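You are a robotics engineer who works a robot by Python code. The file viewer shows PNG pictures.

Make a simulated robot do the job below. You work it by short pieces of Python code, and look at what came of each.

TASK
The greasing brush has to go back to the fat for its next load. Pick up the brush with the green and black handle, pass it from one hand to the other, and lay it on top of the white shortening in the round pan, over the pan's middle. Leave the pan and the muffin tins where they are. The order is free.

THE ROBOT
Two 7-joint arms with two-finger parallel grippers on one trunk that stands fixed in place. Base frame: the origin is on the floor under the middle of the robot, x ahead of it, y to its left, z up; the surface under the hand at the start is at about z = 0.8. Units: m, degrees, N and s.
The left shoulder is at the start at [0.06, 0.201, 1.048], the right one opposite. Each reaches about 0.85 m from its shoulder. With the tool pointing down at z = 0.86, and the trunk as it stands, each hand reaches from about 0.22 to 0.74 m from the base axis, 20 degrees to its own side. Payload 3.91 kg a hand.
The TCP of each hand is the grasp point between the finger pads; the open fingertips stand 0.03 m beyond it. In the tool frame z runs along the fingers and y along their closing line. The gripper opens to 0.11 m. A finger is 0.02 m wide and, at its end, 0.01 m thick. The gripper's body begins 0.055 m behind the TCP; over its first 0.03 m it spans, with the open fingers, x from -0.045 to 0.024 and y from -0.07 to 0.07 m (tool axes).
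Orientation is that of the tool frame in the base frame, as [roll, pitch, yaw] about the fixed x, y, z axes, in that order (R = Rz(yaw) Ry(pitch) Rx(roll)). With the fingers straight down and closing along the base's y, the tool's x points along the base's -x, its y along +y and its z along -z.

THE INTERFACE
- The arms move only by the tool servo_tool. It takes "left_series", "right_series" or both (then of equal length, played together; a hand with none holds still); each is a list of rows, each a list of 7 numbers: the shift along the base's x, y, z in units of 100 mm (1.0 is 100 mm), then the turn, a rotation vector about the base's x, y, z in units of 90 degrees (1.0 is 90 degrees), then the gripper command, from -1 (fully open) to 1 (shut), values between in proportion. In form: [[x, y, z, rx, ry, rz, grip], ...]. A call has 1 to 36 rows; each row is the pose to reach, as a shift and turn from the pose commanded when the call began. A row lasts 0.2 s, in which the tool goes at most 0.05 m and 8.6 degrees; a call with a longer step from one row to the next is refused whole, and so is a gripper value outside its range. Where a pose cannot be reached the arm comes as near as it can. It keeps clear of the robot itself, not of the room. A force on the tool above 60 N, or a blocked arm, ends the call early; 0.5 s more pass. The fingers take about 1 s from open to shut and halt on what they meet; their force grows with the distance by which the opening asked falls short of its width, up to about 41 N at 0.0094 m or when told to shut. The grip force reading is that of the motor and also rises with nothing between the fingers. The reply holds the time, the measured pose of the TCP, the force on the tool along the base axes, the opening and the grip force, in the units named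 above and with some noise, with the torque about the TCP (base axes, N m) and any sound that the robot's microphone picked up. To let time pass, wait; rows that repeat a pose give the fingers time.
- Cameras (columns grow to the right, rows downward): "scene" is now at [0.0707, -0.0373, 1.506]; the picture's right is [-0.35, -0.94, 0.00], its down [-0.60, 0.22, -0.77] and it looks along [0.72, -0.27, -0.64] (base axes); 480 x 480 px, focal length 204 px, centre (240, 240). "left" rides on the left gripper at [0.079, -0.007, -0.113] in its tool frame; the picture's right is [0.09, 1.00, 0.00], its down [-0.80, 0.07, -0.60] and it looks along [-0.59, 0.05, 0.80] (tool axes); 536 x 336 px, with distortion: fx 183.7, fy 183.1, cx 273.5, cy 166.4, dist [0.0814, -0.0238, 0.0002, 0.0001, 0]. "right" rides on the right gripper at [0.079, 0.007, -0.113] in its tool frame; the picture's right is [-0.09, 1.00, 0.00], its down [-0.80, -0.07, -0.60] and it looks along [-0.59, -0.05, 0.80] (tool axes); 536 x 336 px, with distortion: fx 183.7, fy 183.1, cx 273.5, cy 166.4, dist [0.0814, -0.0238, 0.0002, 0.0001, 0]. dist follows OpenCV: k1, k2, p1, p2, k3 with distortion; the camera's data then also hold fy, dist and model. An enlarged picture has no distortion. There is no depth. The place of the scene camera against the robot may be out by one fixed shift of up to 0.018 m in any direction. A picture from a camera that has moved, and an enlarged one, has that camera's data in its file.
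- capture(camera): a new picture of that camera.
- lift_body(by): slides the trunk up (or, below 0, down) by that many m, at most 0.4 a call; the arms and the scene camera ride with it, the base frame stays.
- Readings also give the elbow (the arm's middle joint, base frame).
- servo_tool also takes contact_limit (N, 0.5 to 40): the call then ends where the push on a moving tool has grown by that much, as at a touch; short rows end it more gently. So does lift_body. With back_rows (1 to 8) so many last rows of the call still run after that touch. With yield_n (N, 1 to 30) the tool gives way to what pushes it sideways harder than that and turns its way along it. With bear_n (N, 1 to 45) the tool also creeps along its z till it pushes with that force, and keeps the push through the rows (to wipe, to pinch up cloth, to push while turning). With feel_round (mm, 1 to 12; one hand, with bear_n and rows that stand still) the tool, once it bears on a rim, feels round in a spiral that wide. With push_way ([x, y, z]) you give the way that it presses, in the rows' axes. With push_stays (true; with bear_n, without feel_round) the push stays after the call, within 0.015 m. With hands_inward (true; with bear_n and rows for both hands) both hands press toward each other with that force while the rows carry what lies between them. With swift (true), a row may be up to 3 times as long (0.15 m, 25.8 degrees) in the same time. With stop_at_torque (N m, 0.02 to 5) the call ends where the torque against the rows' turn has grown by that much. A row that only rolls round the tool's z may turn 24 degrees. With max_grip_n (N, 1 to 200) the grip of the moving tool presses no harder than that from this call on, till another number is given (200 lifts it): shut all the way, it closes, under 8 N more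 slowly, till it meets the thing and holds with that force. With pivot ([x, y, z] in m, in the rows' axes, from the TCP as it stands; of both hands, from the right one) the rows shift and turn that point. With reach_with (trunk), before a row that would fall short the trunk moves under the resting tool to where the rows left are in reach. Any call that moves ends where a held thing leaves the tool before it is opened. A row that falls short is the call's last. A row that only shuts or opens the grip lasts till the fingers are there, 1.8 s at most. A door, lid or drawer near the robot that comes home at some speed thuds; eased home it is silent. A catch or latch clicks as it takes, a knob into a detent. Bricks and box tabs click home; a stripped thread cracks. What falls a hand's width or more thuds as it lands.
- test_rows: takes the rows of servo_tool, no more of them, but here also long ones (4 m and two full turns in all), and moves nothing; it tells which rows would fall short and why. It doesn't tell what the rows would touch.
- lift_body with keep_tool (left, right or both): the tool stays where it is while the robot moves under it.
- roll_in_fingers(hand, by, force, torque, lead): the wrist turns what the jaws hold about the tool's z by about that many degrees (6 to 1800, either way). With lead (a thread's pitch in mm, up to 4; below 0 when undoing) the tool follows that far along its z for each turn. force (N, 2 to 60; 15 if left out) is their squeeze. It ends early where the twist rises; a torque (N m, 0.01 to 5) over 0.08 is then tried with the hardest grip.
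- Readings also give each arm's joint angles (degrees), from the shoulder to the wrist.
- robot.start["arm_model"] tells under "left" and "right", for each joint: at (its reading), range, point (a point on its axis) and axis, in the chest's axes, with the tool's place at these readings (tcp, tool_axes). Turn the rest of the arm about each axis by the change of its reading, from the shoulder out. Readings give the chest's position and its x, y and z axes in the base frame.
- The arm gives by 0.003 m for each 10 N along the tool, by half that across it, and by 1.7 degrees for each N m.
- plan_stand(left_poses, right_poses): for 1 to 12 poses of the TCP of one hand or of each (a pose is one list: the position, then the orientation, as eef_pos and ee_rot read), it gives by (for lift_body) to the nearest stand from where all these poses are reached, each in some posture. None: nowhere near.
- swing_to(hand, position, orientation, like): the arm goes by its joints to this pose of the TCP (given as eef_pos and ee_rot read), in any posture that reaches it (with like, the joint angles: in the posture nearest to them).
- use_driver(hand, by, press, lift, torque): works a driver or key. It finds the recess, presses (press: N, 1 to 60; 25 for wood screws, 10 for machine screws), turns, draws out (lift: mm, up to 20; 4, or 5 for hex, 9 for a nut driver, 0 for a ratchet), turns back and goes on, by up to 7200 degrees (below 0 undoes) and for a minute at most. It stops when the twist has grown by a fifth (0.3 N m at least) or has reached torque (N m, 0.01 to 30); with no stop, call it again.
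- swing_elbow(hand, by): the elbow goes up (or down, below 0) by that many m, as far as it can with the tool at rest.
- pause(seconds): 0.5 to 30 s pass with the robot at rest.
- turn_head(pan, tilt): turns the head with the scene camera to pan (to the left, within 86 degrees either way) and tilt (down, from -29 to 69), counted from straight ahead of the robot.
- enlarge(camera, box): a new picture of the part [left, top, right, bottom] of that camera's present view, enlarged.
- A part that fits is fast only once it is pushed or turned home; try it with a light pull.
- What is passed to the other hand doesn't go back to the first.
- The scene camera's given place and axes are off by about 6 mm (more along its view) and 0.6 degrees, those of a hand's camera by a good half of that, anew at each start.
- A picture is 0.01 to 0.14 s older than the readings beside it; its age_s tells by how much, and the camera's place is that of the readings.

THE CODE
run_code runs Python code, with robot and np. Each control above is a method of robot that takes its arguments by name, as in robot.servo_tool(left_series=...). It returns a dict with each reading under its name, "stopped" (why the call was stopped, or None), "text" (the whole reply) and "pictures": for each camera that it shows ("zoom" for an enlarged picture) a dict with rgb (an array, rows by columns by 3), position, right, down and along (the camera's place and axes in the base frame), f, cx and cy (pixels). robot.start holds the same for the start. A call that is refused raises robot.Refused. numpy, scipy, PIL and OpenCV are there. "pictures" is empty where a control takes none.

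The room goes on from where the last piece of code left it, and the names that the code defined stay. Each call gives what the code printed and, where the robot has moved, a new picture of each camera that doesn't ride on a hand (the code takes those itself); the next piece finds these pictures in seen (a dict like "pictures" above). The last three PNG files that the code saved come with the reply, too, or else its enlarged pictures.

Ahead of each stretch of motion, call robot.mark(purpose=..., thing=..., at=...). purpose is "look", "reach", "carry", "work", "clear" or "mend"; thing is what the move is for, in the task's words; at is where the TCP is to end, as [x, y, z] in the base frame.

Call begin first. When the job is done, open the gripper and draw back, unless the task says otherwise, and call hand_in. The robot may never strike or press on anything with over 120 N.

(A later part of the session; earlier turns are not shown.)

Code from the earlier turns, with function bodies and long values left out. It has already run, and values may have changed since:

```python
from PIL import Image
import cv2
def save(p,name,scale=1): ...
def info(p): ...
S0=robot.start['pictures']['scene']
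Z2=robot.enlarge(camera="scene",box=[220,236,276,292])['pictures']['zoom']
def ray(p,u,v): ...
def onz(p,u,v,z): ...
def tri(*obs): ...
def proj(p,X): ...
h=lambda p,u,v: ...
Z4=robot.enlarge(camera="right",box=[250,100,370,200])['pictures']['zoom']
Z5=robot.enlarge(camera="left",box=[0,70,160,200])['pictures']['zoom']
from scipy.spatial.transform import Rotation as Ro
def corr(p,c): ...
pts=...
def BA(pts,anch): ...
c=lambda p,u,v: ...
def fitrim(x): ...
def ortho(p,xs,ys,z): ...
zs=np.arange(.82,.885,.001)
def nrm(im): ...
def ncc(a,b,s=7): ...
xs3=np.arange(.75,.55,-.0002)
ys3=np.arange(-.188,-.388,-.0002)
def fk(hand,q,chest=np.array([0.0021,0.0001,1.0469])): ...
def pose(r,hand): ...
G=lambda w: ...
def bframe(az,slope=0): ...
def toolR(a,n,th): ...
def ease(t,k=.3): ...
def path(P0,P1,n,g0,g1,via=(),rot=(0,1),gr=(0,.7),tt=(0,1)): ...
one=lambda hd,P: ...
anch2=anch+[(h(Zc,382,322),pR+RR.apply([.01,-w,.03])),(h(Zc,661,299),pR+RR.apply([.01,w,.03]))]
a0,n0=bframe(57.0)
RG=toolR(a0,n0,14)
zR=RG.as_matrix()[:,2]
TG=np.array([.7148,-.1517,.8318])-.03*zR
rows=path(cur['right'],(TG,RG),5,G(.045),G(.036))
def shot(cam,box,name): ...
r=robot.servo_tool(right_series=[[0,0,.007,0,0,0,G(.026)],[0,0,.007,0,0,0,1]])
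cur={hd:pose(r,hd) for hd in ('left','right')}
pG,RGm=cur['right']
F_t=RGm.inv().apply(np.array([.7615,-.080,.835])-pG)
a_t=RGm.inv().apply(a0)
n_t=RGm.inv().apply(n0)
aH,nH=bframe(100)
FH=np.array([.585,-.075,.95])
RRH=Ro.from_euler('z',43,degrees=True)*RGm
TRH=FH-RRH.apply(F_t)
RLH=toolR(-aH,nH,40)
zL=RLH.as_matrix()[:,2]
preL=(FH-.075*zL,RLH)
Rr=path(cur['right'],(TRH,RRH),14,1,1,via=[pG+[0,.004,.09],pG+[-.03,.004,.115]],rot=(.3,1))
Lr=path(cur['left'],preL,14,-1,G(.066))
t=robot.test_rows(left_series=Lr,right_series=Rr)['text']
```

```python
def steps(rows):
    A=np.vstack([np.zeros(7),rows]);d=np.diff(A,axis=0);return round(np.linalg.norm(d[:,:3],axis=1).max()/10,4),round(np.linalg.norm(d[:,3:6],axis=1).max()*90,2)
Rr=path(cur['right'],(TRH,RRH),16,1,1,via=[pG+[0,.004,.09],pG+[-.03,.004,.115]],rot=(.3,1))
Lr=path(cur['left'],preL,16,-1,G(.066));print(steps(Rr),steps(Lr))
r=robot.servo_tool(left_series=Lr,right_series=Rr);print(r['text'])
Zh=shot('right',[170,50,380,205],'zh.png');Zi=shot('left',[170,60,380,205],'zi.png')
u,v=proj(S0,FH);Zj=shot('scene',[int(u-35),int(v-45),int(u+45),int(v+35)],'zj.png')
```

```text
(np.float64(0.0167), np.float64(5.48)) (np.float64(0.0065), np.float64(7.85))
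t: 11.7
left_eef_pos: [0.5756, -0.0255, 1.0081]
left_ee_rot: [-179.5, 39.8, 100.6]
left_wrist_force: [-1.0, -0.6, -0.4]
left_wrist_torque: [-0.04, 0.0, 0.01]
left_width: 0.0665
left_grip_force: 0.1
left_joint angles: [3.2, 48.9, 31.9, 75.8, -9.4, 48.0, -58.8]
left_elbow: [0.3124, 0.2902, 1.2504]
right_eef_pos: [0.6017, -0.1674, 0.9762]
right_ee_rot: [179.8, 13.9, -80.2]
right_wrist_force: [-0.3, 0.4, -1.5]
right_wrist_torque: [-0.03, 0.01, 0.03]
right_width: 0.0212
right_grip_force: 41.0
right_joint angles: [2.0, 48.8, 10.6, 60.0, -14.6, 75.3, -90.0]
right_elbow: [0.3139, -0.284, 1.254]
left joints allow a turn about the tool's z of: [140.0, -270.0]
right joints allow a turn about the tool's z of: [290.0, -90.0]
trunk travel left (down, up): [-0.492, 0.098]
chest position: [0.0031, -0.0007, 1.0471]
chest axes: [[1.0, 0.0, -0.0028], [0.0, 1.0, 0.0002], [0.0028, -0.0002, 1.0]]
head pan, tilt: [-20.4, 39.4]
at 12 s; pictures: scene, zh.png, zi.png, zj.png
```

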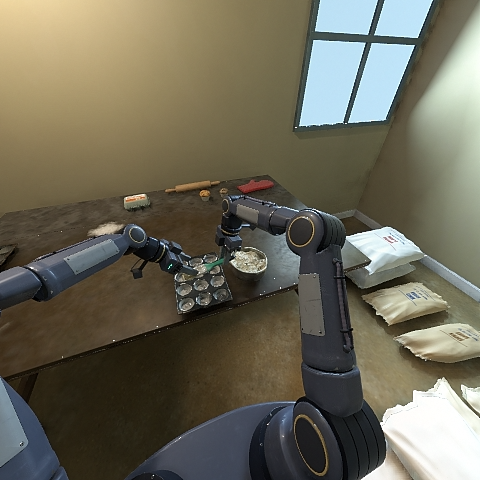

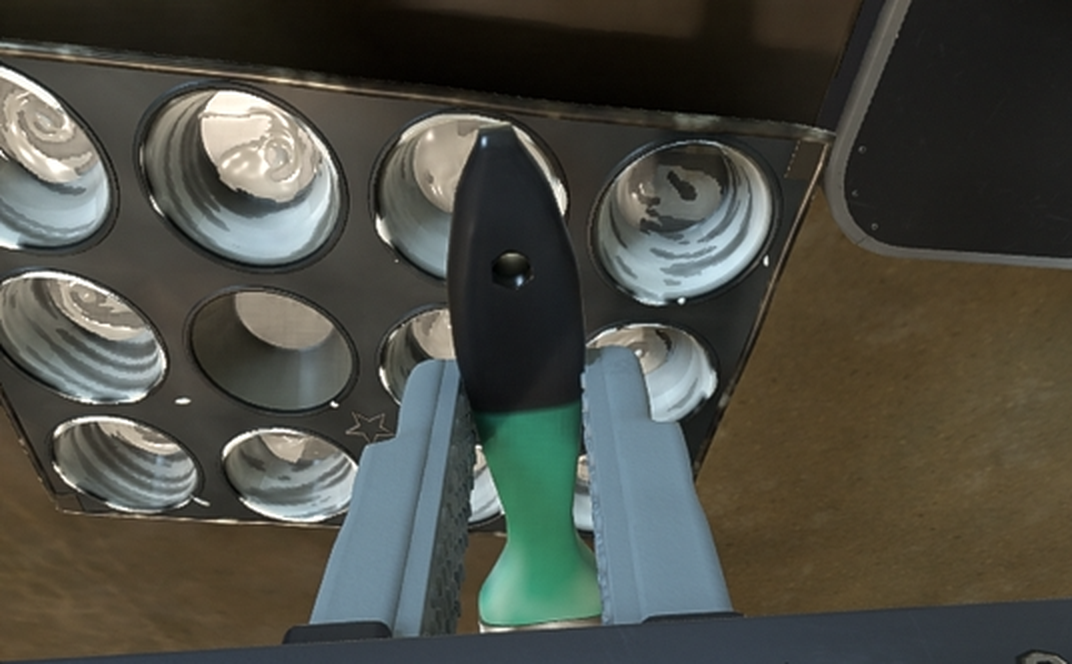

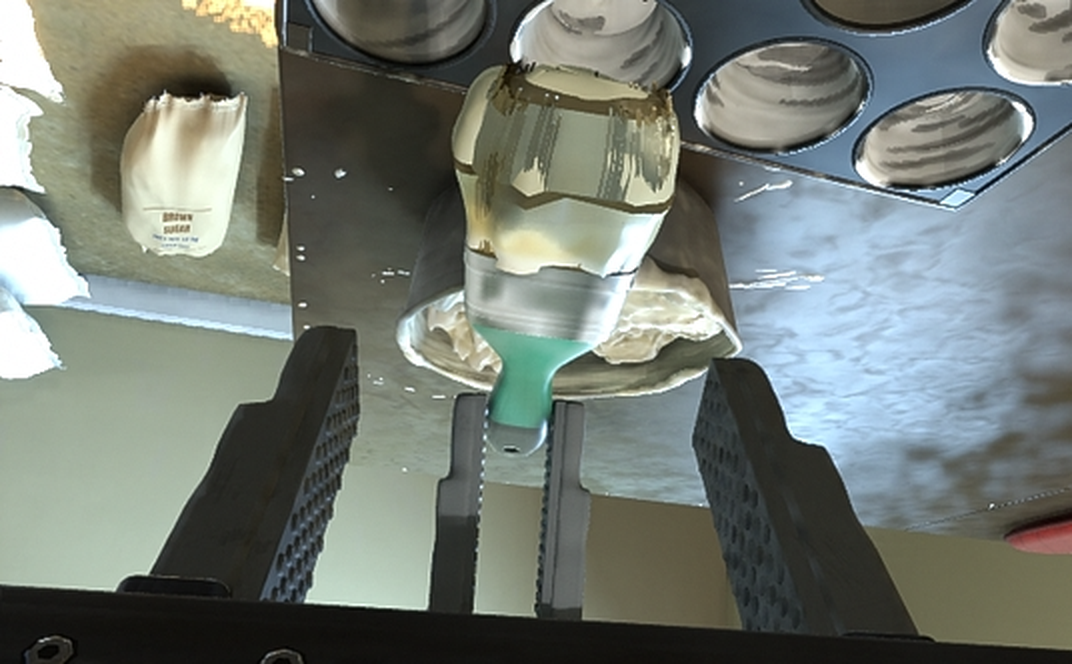

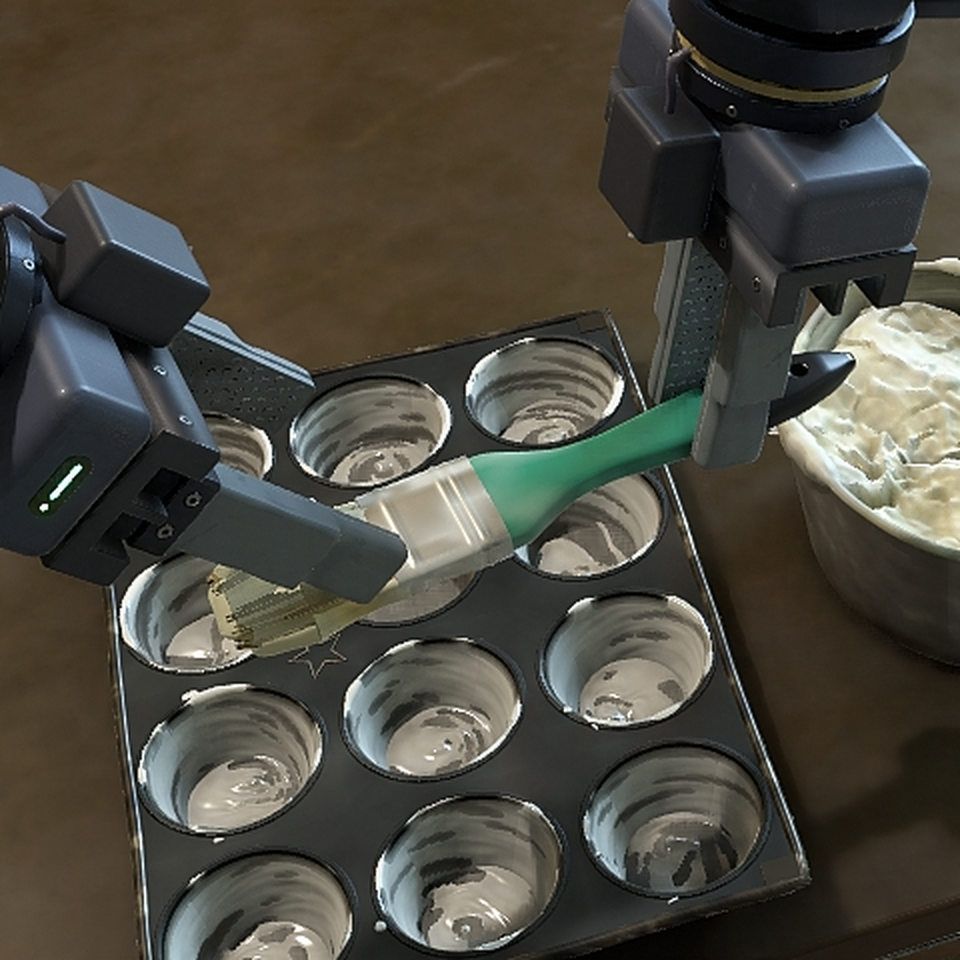

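```python
pL,RL=pose(r,'left');pR,RR=pose(r,'right');w=r['left_width']/2
pts['cfr'].append(h(Zi,955,209));pts['t1'].append(h(Zi,340,173));pts['t2'].append(h(Zi,390,187))
pts['d1'].append(h(Zh,182,401));pts['d6'].append(h(Zh,334,405));pts['d3'].append(h(Zh,766,260))
pts['hole2']=[h(Zh,511,270),h(Zi,513,450),h(Zj,799,368)]
anch3=anch2+[(h(Zi,356,330),pL+RL.apply([.01,-w,.03])),(h(Zi,711,358),pL+RL.apply([.01,w,.03]))]
C=BA(pts,anch3)
Fm=pR+RR.apply(F_t);am=RR.apply(a_t);nm=RR.apply(n_t);bm=np.cross(nm,am);print(Fm,am,nm)
def rel(t): X=np.array(t[0])-Fm;return np.round([X@am,X@bm,X@nm],4),t[1]
print('hole',rel(tri(c(Zh,511,270),c(Zi,513,450),c(Zj,799,368))))
print('fg far',rel(tri(c(Zi,590,344),c(Zj,470,459))))
print('fg near',rel(tri(c(Zi,482,331),c(Zj,511,533))))
print('fg mid',rel(tri(c(Zi,535,338),c(Zj,490,496),c(Zh,552,624))))
print('tip far',rel(tri(c(Zi,665,93),c(Zj,212,572))))
print('tip near',rel(tri(c(Zi,510,68),c(Zj,243,643))))
for n,(u,v) in dict(fl=(465,285),fr=(624,300),bl=(453,150),br=(680,150),tl=(485,72),tr=(668,88),tm=(580,70)).items(): print(n,rel((onz(*c(Zi,u,v),Fm[2]),0)))
u,v=proj(S0,Fm);Zk=shot('scene',[int(u-20),int(v-20),int(u+20),int(v+20)],'zk.png')
```

```text
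cost 16.551971921485432 148
[[-0.0005  0.0021 -0.0082 -0.0056 -0.007  -0.0041]
 [-0.0001 -0.003  -0.0043  0.0024 -0.0016 -0.0008]
 [ 0.0005 -0.0022  0.0058  0.0054  0.0019  0.0004]]
star [ 0.651  -0.0284  0.8275] [0.0004 0.0005 0.0009]
hole [ 0.6944 -0.1806  0.8383] [0.0006 0.0004 0.001 ]
d1 [ 0.7237 -0.039   0.8271] [0.0007 0.0006 0.001 ]
d2 [ 0.5354 -0.0286  0.8281] [0.0005 0.0005 0.0011]
d3 [ 0.5131 -0.1187  0.8277] [0.0003 0.0004 0.0008]
d4 [0.5855 0.0148 0.8281] [0.0006 0.0006 0.0012]
d5 [0.73   0.0235 0.8276] [0.001  0.0007 0.0013]
d6 [ 0.6648 -0.0412  0.8275] [0.0004 0.0005 0.0009]
t1 [ 0.5266 -0.2778  0.7995] [0.0006 0.0009 0.0011]
t2 [ 0.5517 -0.2828  0.7989] [0.0005 0.0005 0.0009]
t3 [ 0.5676 -0.372   0.7988] [0.0007 0.0007 0.0012]
t4 [0.5069 0.1229 0.8006] [0.0006 0.001  0.0016]
t5 [ 0.5074 -0.4444  0.797 ] [0.002  0.0021 0.0044]
t6 [ 0.5091 -0.5199  0.7969] [0.0022 0.003  0.0049]
cfr [ 0.7877 -0.1701  0.8278] [0.0009 0.0006 0.0009]
hole2 [ 0.6064 -0.1943  0.954 ] [0.0004 0.0005 0.0007]
[ 0.58702969 -0.07509531  0.94988127] [-0.16374768  0.98646356 -0.00873778] [0.00018043 0.00888728 0.99996049]
hole (array([-0.1211,  0.0007,  0.0031]), [0.0005, 0.0002, 0.0004])
fg far (array([-0.0136, -0.0125,  0.0052]), [0.0, 0.0])
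fg near (array([-0.0147,  0.0166,  0.0021]), [0.0021, 0.0021])
fg mid (array([-0.014 ,  0.0016,  0.0038]), [0.0009, 0.0015, 0.001])
tip far (array([ 0.0696, -0.0128, -0.0017]), [0.0012, 0.0012])
tip near (array([ 0.069 ,  0.0134, -0.0051]), [0.0001, 0.0001])
fl (array([ 0.002 ,  0.0199, -0.    ]), 0)
fr (array([ 0.0019, -0.0183,  0.    ]), 0)
bl (array([0.0536, 0.0223, 0.0004]), 0)
br (array([ 0.0602, -0.0172,  0.0006]), 0)
tl (array([0.0742, 0.0172, 0.0006]), 0)
tr (array([ 0.075 , -0.0115,  0.0007]), 0)
tm (array([0.0768, 0.0026, 0.0007]), 0)
at 12 s; pictures: zk.png
```

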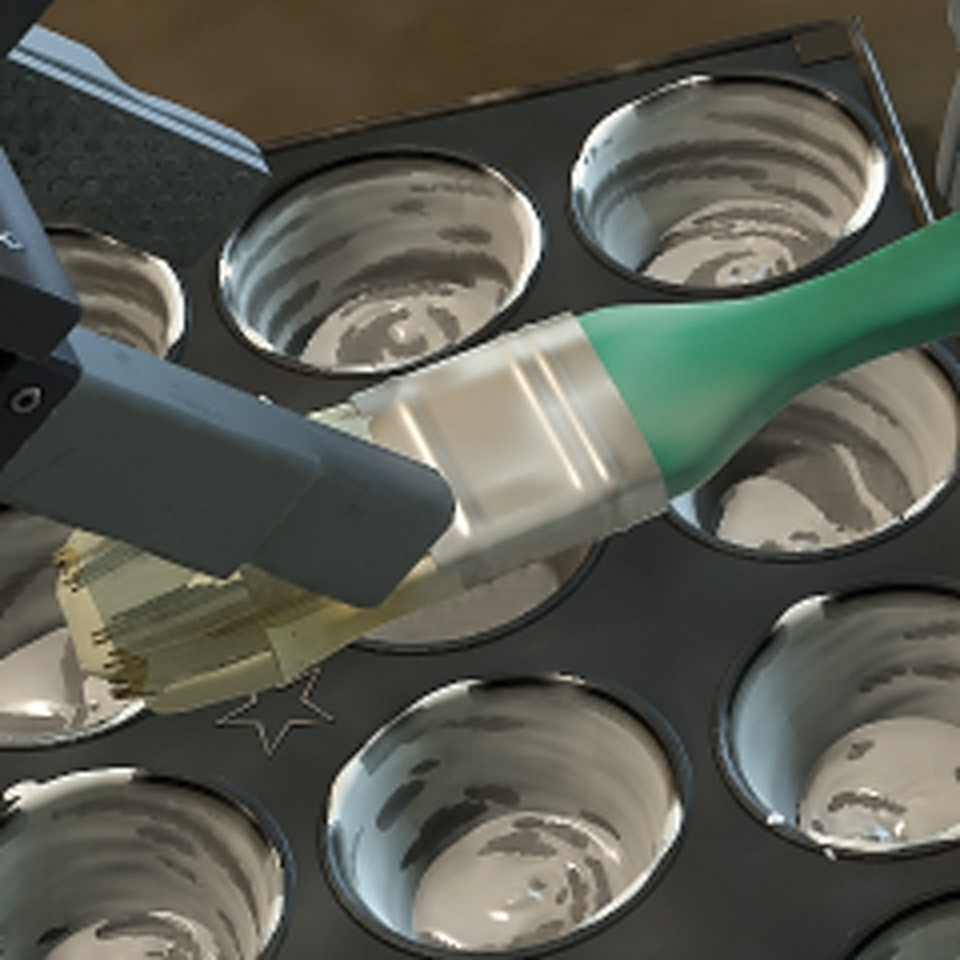

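```python
cur={hd:pose(r,hd) for hd in ('left','right')}
RLH=toolR(-am,nm,40);zL=RLH.as_matrix()[:,2]
TLH=Fm-.006*am-.0033*nm+.0008*bm-.03*zL
Lr=path(cur['left'],(TLH,RLH),6,G(.066),G(.056));print(steps(Lr),TLH)
print(robot.test_rows(left_series=Lr)['text'])
robot.mark(purpose="reach",thing="brush, taking it from the right hand",at=[float(v) for v in TLH])
r=robot.servo_tool(left_series=Lr);print(r['text'])
Zh=shot('right',[170,50,380,205],'zh.png');Zi=shot('left',[150,10,400,205],'zi.png')
Zj=shot('scene',[int(u-25),int(v-30),int(u+35),int(v+30)],'zj.png')
```

```text
(np.float64(0.0128), np.float64(0.27)) [ 0.58406888 -0.06194757  0.96944706]
every row is in reach
t: 13.3
left_eef_pos: [0.5846, -0.0642, 0.9699]
left_ee_rot: [-179.9, 40.5, 99.1]
left_wrist_force: [0.4, -0.2, -0.5]
left_wrist_torque: [-0.02, 0.02, -0.02]
left_width: 0.0563
left_grip_force: 0.1
left_joint angles: [0.1, 55.8, 30.8, 73.1, -10.8, 43.6, -59.3]
left_elbow: [0.3417, 0.2664, 1.2253]
right_eef_pos: [0.6017, -0.1675, 0.9762]
right_ee_rot: [179.8, 13.9, -80.2]
right_wrist_force: [0.5, -0.5, -0.9]
right_wrist_torque: [-0.08, -0.02, 0.04]
right_width: 0.0212
right_grip_force: 41.0
right_joint angles: [2.0, 48.7, 10.6, 60.0, -14.6, 75.2, -90.0]
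right_elbow: [0.3139, -0.284, 1.254]
left joints allow a turn about the tool's z of: [140.0, -270.0]
trunk travel left (down, up): [-0.492, 0.098]
chest position: [0.0032, -0.0008, 1.0471]
chest axes: [[1.0, 0.0, -0.0028], [0.0, 1.0, 0.0003], [0.0028, -0.0003, 1.0]]
head pan, tilt: [-20.4, 39.4]
at 13 s; pictures: scene, zh.png, zi.png, zj.png
```

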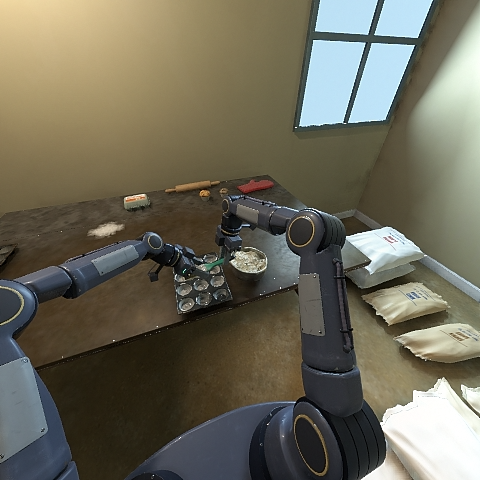

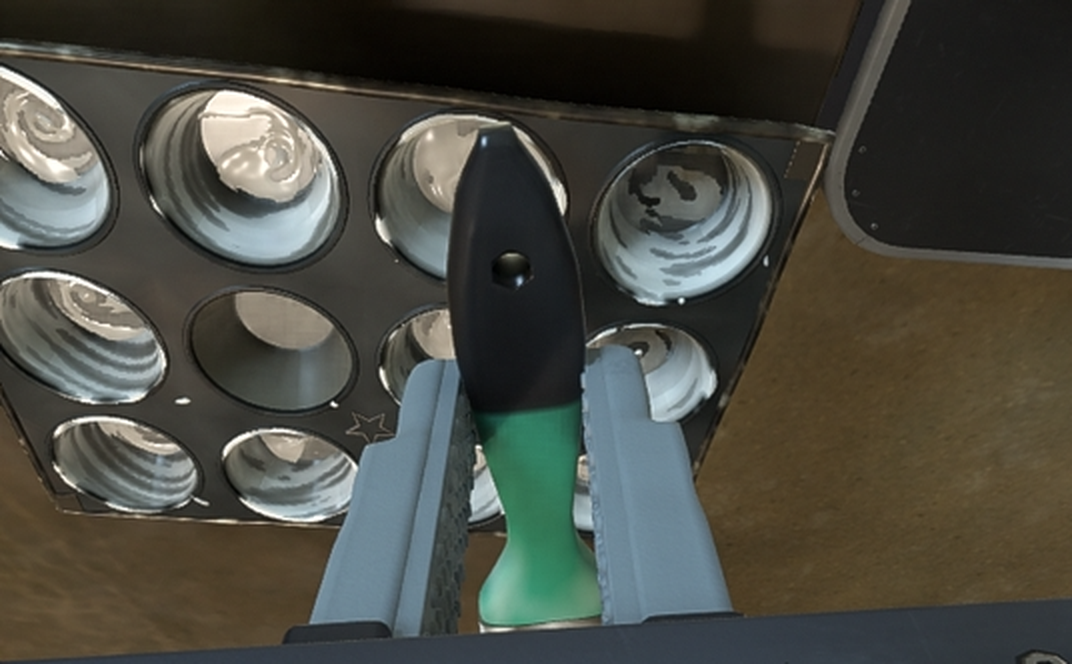

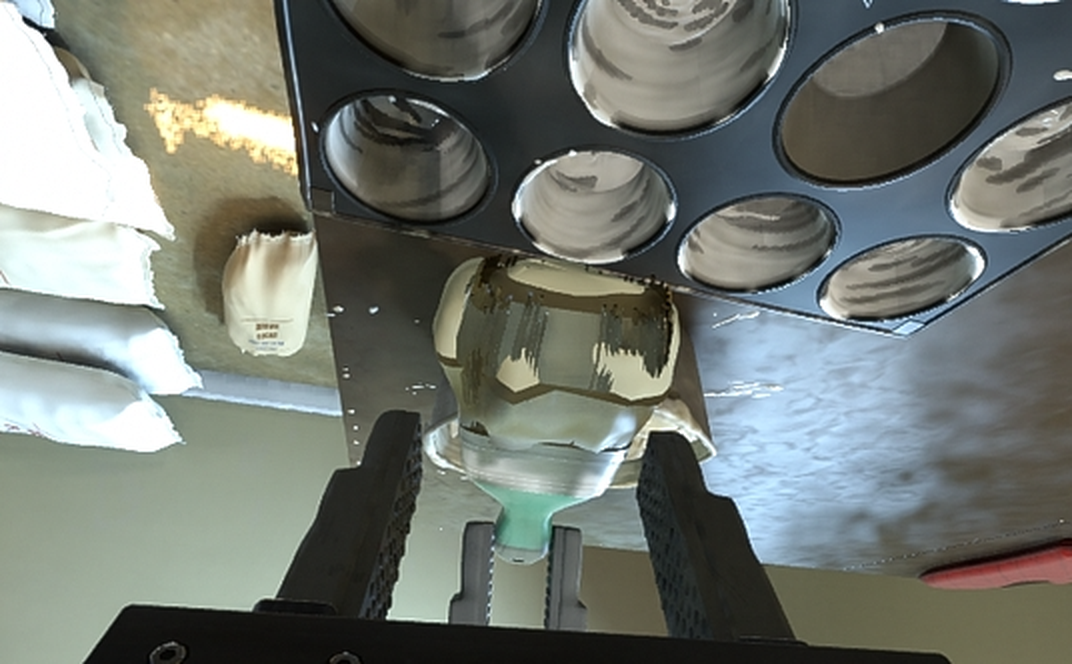

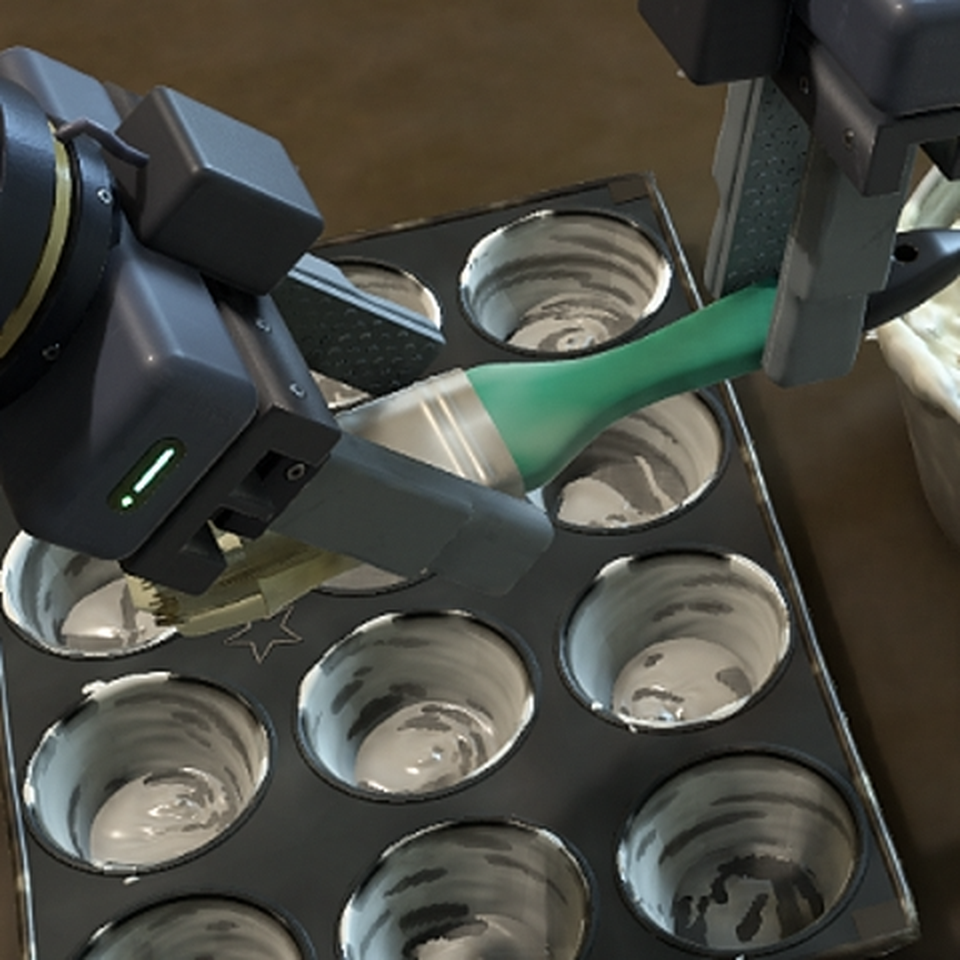

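```python
d=RLH.apply([0,.0023,0])+.001*am-.001*nm
r=robot.servo_tool(left_series=[[*map(float,d*10),0,0,0,G(.046)],[*map(float,d*10),0,0,0,1]]);print(r['text'])
Zh=shot('right',[170,50,380,205],'zh.png');Zi=shot('left',[200,70,350,190],'zi.png')
Zj=shot('scene',[int(u-25),int(v-30),int(u+35),int(v+30)],'zj.png')
```

```text
t: 14.4
left_eef_pos: [0.5846, -0.0622, 0.968]
left_ee_rot: [179.8, 40.7, 99.0]
left_wrist_force: [-0.6, 0.6, 0.2]
left_wrist_torque: [0.03, -0.04, 0.05]
left_width: 0.0372
left_grip_force: 40.7
left_joint angles: [0.3, 55.9, 30.8, 72.9, -10.9, 43.6, -59.6]
left_elbow: [0.3404, 0.2703, 1.2284]
right_eef_pos: [0.6027, -0.1687, 0.976]
right_ee_rot: [179.9, 14.2, -80.0]
right_wrist_force: [0.7, 0.3, -0.8]
right_wrist_torque: [-0.04, 0.04, -0.15]
right_width: 0.0211
right_grip_force: 41.4
right_joint angles: [2.2, 48.8, 10.7, 59.8, -14.4, 75.3, -90.4]
right_elbow: [0.3142, -0.2858, 1.2555]
left joints allow a turn about the tool's z of: [140.0, -270.0]
trunk travel left (down, up): [-0.492, 0.098]
chest position: [0.0032, -0.0009, 1.0471]
chest axes: [[1.0, 0.0, -0.0028], [0.0, 1.0, 0.0004], [0.0028, -0.0004, 1.0]]
head pan, tilt: [-20.4, 39.4]
at 14 s; pictures: scene, zh.png, zi.png, zj.png
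```

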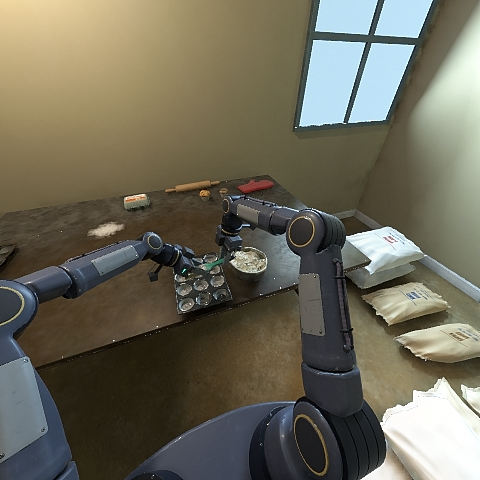

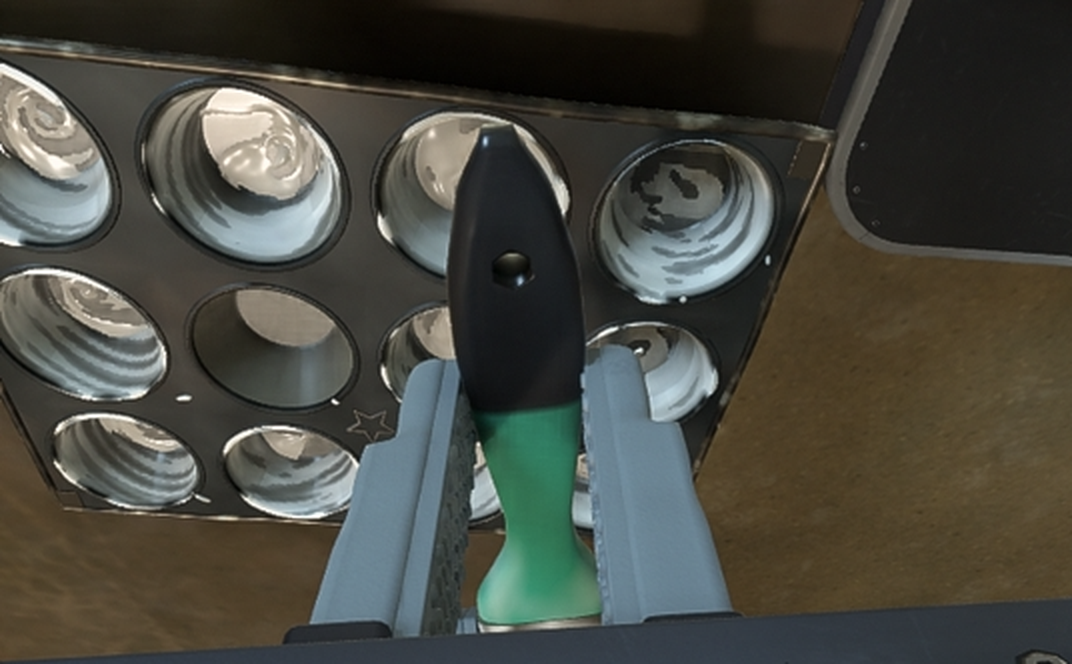

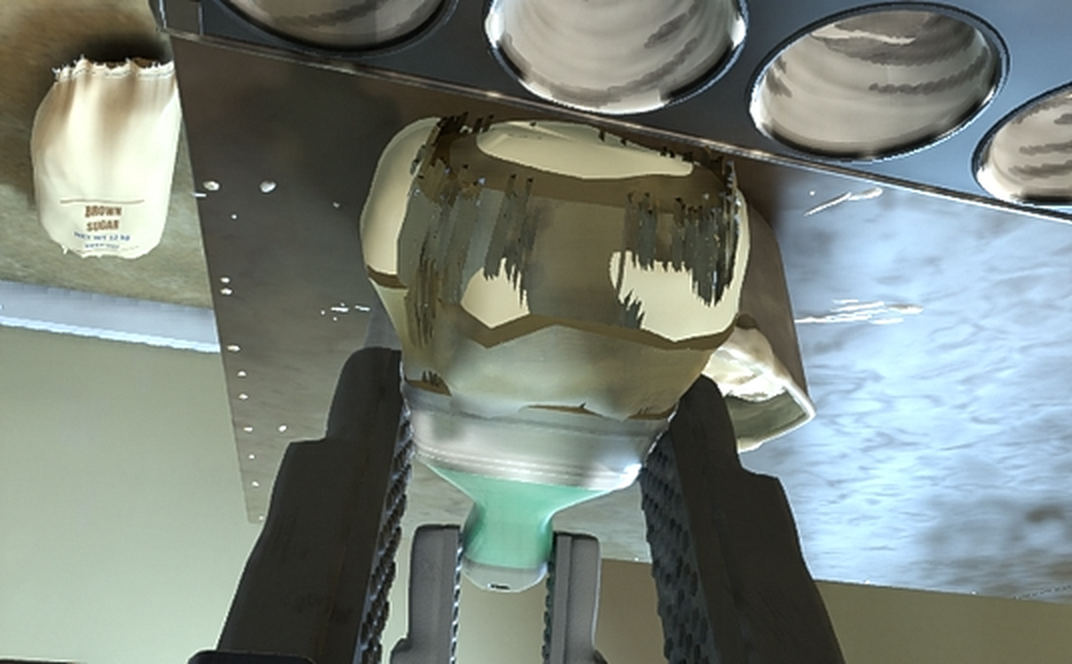

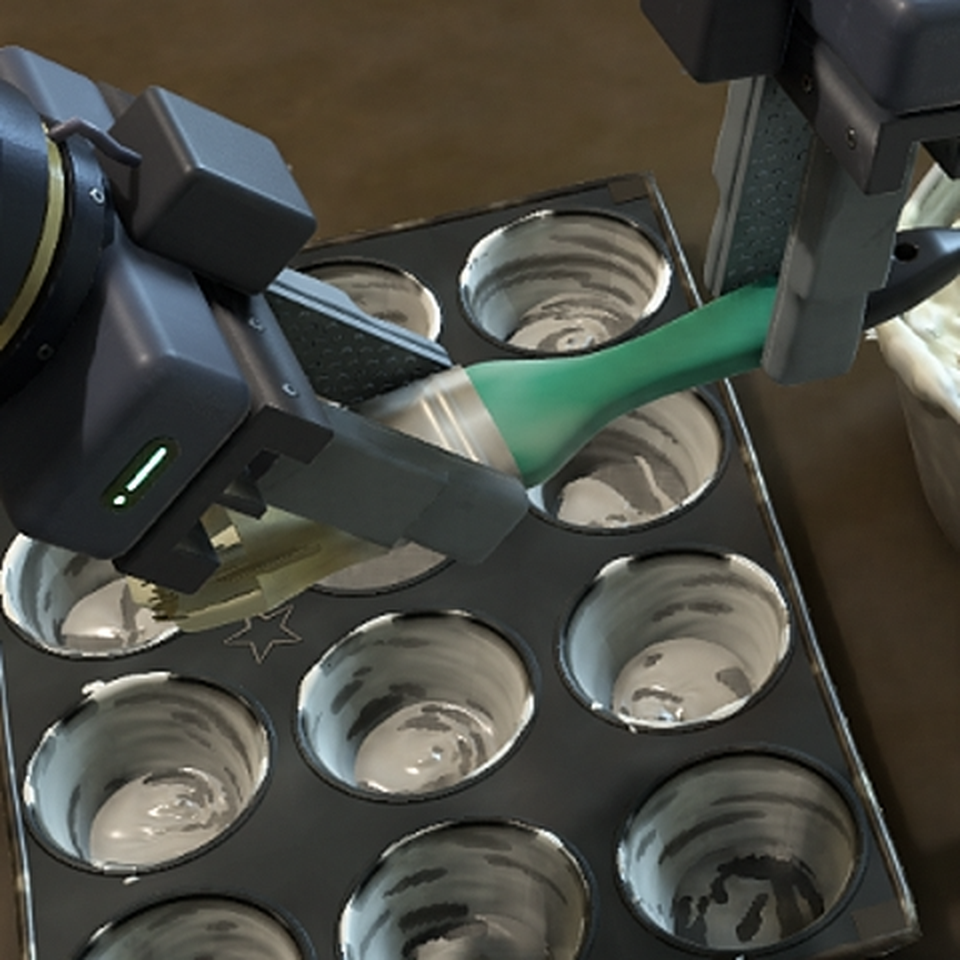

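```python
cur={hd:pose(r,hd) for hd in ('left','right')}
pL,RL=cur['left'];pR,RR=cur['right']
F_l=RL.inv().apply(pR+RR.apply(F_t)-pL);a_l=RL.inv().apply(RR.apply(a_t));n_l=RL.inv().apply(RR.apply(n_t));print(F_l,a_l,n_l)
park=(np.array([.585,-.455,.99]),toolR(*bframe(82),17))
Rr=[[0,0,0,0,0,0,G(.05)]]+path(cur['right'],park,10,G(.05),-1,via=[pR+[.01,-.05,.04]])
t=robot.test_rows(right_series=Rr)['text'];print(t,steps(Rr))
if t.startswith('every'):
    robot.mark(purpose="clear",thing="brush, passed to the left hand",at=[float(v) for v in park[0]])
    r=robot.servo_tool(right_series=Rr);print(r['text'])
    Zh=shot('right',[200,100,350,205],'zh.png');Zi2=shot('left',[200,70,350,190],'zi.png')
    Zj=shot('scene',[int(u-25),int(v-35),int(u+45),int(v+35)],'zj.png')
```

```text
[0.00069226 0.00084196 0.02292174] [ 0.76036434 -0.00820474 -0.64944496] [-0.64944845  0.00259339 -0.7604012 ]
every row is in reach (np.float64(0.0417), np.float64(2.61))
t: 18.5
left_eef_pos: [0.5846, -0.0626, 0.9678]
left_ee_rot: [179.9, 40.7, 99.0]
left_wrist_force: [0.1, 0.0, -0.8]
left_wrist_torque: [0.02, 0.0, 0.02]
left_width: 0.0372
left_grip_force: 41.0
left_joint angles: [0.4, 56.1, 30.8, 72.7, -10.8, 43.8, -59.7]
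left_elbow: [0.3404, 0.2703, 1.2284]
right_eef_pos: [0.5852, -0.4515, 0.9903]
right_ee_rot: [179.8, 17.1, -97.7]
right_wrist_force: [0.3, 0.0, -0.6]
right_wrist_torque: [0.0, -0.06, -0.01]
right_width: 0.1099
right_grip_force: 0.1
right_joint angles: [28.0, 49.7, 8.5, 36.9, -8.5, 90.4, -105.7]
right_elbow: [0.288, -0.3905, 1.213]
right joints allow a turn about the tool's z of: [290.0, -70.0]
trunk travel left (down, up): [-0.492, 0.098]
chest position: [0.003, -0.0014, 1.0477]
chest axes: [[1.0, 0.0, -0.0027], [0.0, 1.0, 0.0009], [0.0027, -0.0009, 1.0]]
head pan, tilt: [-20.4, 39.4]
at 18 s; pictures: scene, zh.png, zi.png, zj.png
```

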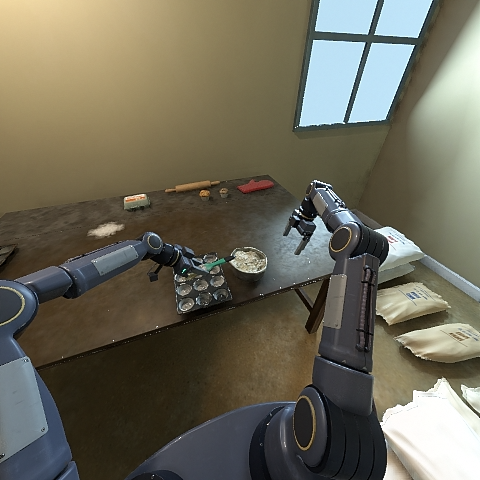

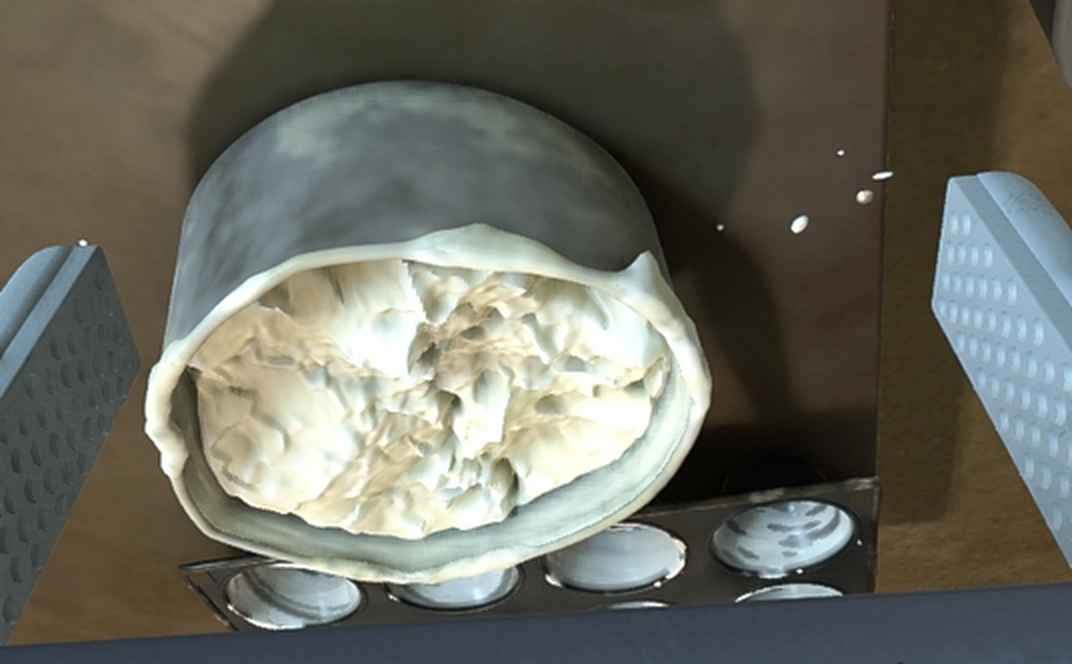

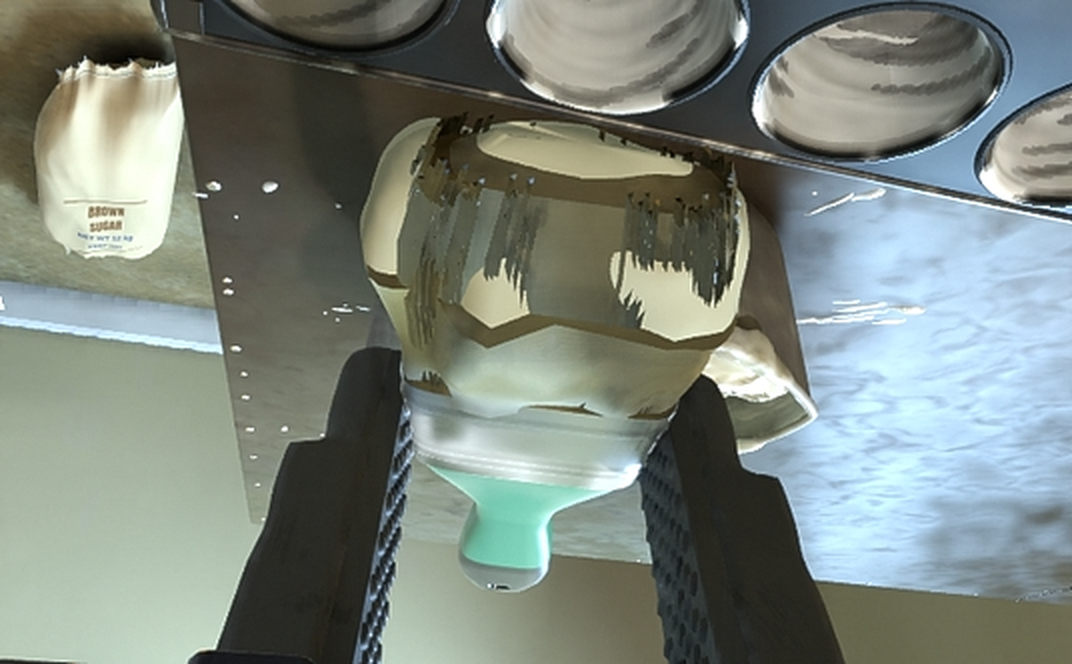

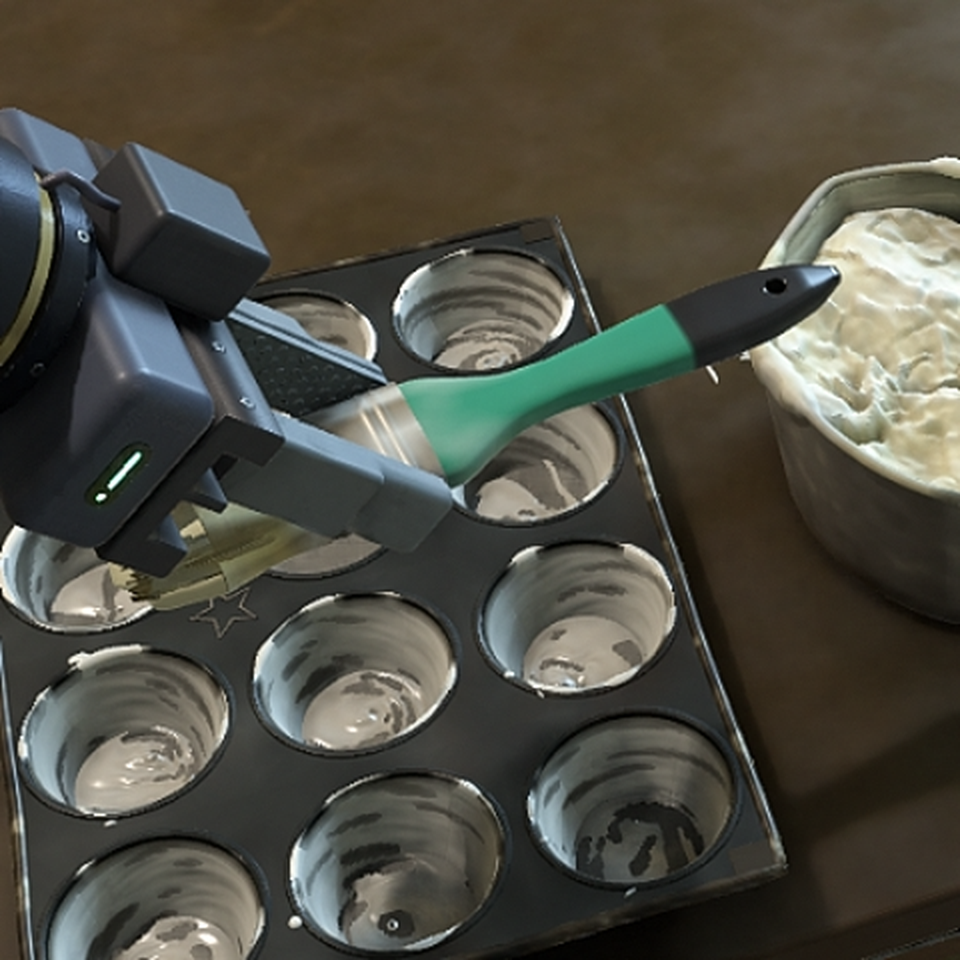

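```python
ZP=Zh
pts['t1'].append(h(ZP,799,224));pts['t2'].append(h(ZP,720,227));pts['cfr'].append(h(ZP,179,568))
C=BA(pts,anch3)
xs=np.arange(.75,.55,-.0005);ys=np.arange(-.188,-.388,-.0005)
sc=[]
for z in zs:
    a,b,d,e=[nrm(ortho(p,xs,ys,z)) for p in (Z2,Z4,Z5,ZP)]
    sc.append(ncc(a,b,5)+.4*ncc(a,d,5)+.4*ncc(b,d,5)+.4*ncc(b,e,5))
sc=np.array(sc);H=zs[sc.argmax(0)];Q=sc.max(0)
print('     ',' '.join('%4d'%round(y*1000) for y in ys[80:320:10]))
for i in range(20,390,10): print('%4d '%round(xs[i]*1000),' '.join(('%4d'%round(H[i,j]*1000) if Q[i,j]>.8 else '   .') for j in range(80,320,10)))
for p,nm_ in ((Z4,'o.png'),(ZP,'o2.png')):
    im=ortho(p,xs3,ys3,.8685).copy()
    for rr in (.07,.08): cv2.circle(im,(500,500),int(rr/.0002),(255,0,0),1)
    cv2.drawMarker(im,(500,500),(255,0,0));Image.fromarray(im).save(nm_)
```

```text
cost 22.32809320706876 154
[[ 0.0002  0.0021 -0.0096 -0.0053 -0.008  -0.0051]
 [-0.0006 -0.0027 -0.0051  0.0033  0.0017 -0.0018]
 [ 0.0003 -0.0025  0.0051  0.0032  0.0018 -0.0018]]
star [ 0.651  -0.0281  0.8271] [0.0004 0.0004 0.0009]
hole [ 0.695  -0.1806  0.8376] [0.0005 0.0003 0.0009]
d1 [ 0.7242 -0.0385  0.8269] [0.0006 0.0005 0.001 ]
d2 [ 0.5353 -0.0286  0.8275] [0.0005 0.0005 0.0011]
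d3 [ 0.5132 -0.1187  0.8275] [0.0003 0.0004 0.0008]
d4 [0.5855 0.0151 0.8275] [0.0006 0.0006 0.0012]
d5 [0.7304 0.0243 0.827 ] [0.001  0.0006 0.0012]
d6 [ 0.665  -0.0408  0.8272] [0.0004 0.0004 0.0008]
t1 [ 0.5272 -0.279   0.7981] [0.0003 0.0004 0.0007]
t2 [ 0.5523 -0.2834  0.7978] [0.0003 0.0004 0.0007]
t3 [ 0.5685 -0.3728  0.7978] [0.0005 0.0006 0.0011]
t4 [0.5065 0.1238 0.799 ] [0.0005 0.001  0.0015]
t5 [ 0.5082 -0.4455  0.7959] [0.002  0.0021 0.0044]
t6 [ 0.51   -0.5214  0.7957] [0.0022 0.003  0.005 ]
cfr [ 0.7893 -0.1698  0.8265] [0.0006 0.0004 0.0008]
hole2 [ 0.6067 -0.1943  0.9539] [0.0004 0.0005 0.0007]
      -228 -233 -238 -243 -248 -253 -258 -263 -268 -273 -278 -283 -288 -293 -298 -303 -308 -313 -318 -323 -328 -333 -338 -343
 740     .    .    .  865  866  866  863  862  864  868  868  866    .    .    .    .    .    .    .    .    .  823  836    .
 735     .  835  865  867  867  866  865  864  866  850  868  867  870  867    .  865    .    .  864  864  862  826  825  836
 730   836  865  868  867  867  867  855  855  854  853  868  868  868  867    .  867  864  837  867  867  865    .  826  839
 725   866  867  868  867  867  856  855  855  855  867  867  853  866  868  867  843  865  868  868  869  868  866  864  840
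 720   871  867  868  868  856  856  855  856  855  855  853  868  866  865  865  868  868  868  869  869  869  868  866  865
 715   870  867  856  856  856  857  857  857  856  854  852  849  848  846  866  865  865  866  869  869  868  868  868  867
 710   868  867  856  856  857  858  858  857  856  853  852  850  849  845  844  844  845  847  867  866  868  868  868  868
 705   868  857  856  856  858  859  859  857  855  853  852  850  847  845  844  843  843  846  848  850  850  850  868  868
 700   868  858  857  857  859  859  859  857  855  854  853  851  847  844  843  843  843  844  845  847  850  850  850  868
 695   857  858  858  858  859  859  860  859  855  853  852  850  847  844  843  844  844  843  844  845  846  850  850  849
 690   857  858  858  856  856  859  859  859  857  854  852  851  849  845  844  844  844  844  844  844  845  844  845  848
 685   856  855  854  855  856  856  858  858  857  856  853  851  849  846  845  844  844  844  844  844  844  844  845  845
 680   854  851  851  852  856  856  856  857  857  857  857  853  850  846  845  843  844  844  844  844  843  841  841  838
 675   852  850  849  848  853  854  855  856  856  856  854  851  850  847  844  844  845  845  845  844  843  841  875  831
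 670   851  849  848  848  849  850  850  851  853  854  853  851  850  845  845  845  846  846  847  846  846  846    .  831
 665   851  849  849    .    .  848  847  847  853  852  849  848  846  845  846  847    .  866  850  848    .    .    .  831
 660   851  850  850  874  846  846  845  846  847  848  849  848  846  846  846  850    .  854  851  849    .  885  883  883
 655   834  851  851  851  849  846  845  845  846  847  848  847  847  847  847  851  855  856  856    .    .    .  884  882
 650   851  851  851  850  849  847  846  846  846  848  849  847  847  848  851  852  859  860  861    .    .    .    .  882
 645   852  851  851  850  848  848  847  847  846  846  845  845  845  850  853  854  853  862  862    .    .    .  867  882
 640   852  850  850  846  846  848  849  849  847  847  845  845  845  844  849  849  849  851  853  855  855  854  853  851
 635   851  845  843  846  846  847  852  853  848  848  847  846  845  842  845  846  849  850  849  856  856  854  851  851
 630   850  869  845  844  845  845  846  849  851    .    .  844  843  842  845  845  846  847  849  851  854  852  851  850
 625   876    .  842  827    .  846  846  847  851    .  826  845  843  843  844  844  843  845  848  850  853  852  851  851
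 620     .    .    .    .  841  843  844  845  845  846  847  846  844  844  845  844  843  844  846  850  850  850  849  849
 615     .    .    .    .  867  843  844  844  843  845  847  845  844  845  846  845  845  846  847  849  850  850  850  852
 610     .  858  857    .    .    .  843  843  843  844  845  844  844  847  847  845  845  846  847  849  850  849  849  850
 605   868    .  859    .    .    .  844  844  844  845  844  844  844  847  846  845  842  841  840  840  839  841  847  823
 600   868  869  830    .  856  876  846  846  846  846  845  844  845  845  845  843  841  839  840  840  839    .  865  867
 595   867  868  868  828  867  857  851  848  847  846  846  844  845  846  844  843  844  827    .    .    .  867  853  867
 590   867  868  868  868  864  864    .    .  847  847  848  847    .  850  850  850  849    .    .    .    .  829  867  868
 585   867  867  868  868  848  865  865  885  847  848  849  849  837  854  862  843    .    .    .    .    .  867  867  868
 580   824  868  867  868  868  869  866  863  847  834  849  849    .  866    .  820    .    .  865    .  867  867  868  868
 575   885    .  868  868  868  868  868  868  867  834  833  878  878  867  866  841  865  865  868  868  868  868  868  869
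 570     .  820  820  870  869  868  868  868  868  868  868  868  867  867  867  867  867  867  868  868  868  868  868  870
 565     .  823  822    .  873  874  869  868  868  868  868  868  868  868  868  869  869  869  857  858  857  868  852    .
 560     .  822    .    .    .  878  879  873  870  868  867  870  857  857  857  870  859  861  862  820  824  869  865    .
at 18 s; pictures: o.png, o2.png
```

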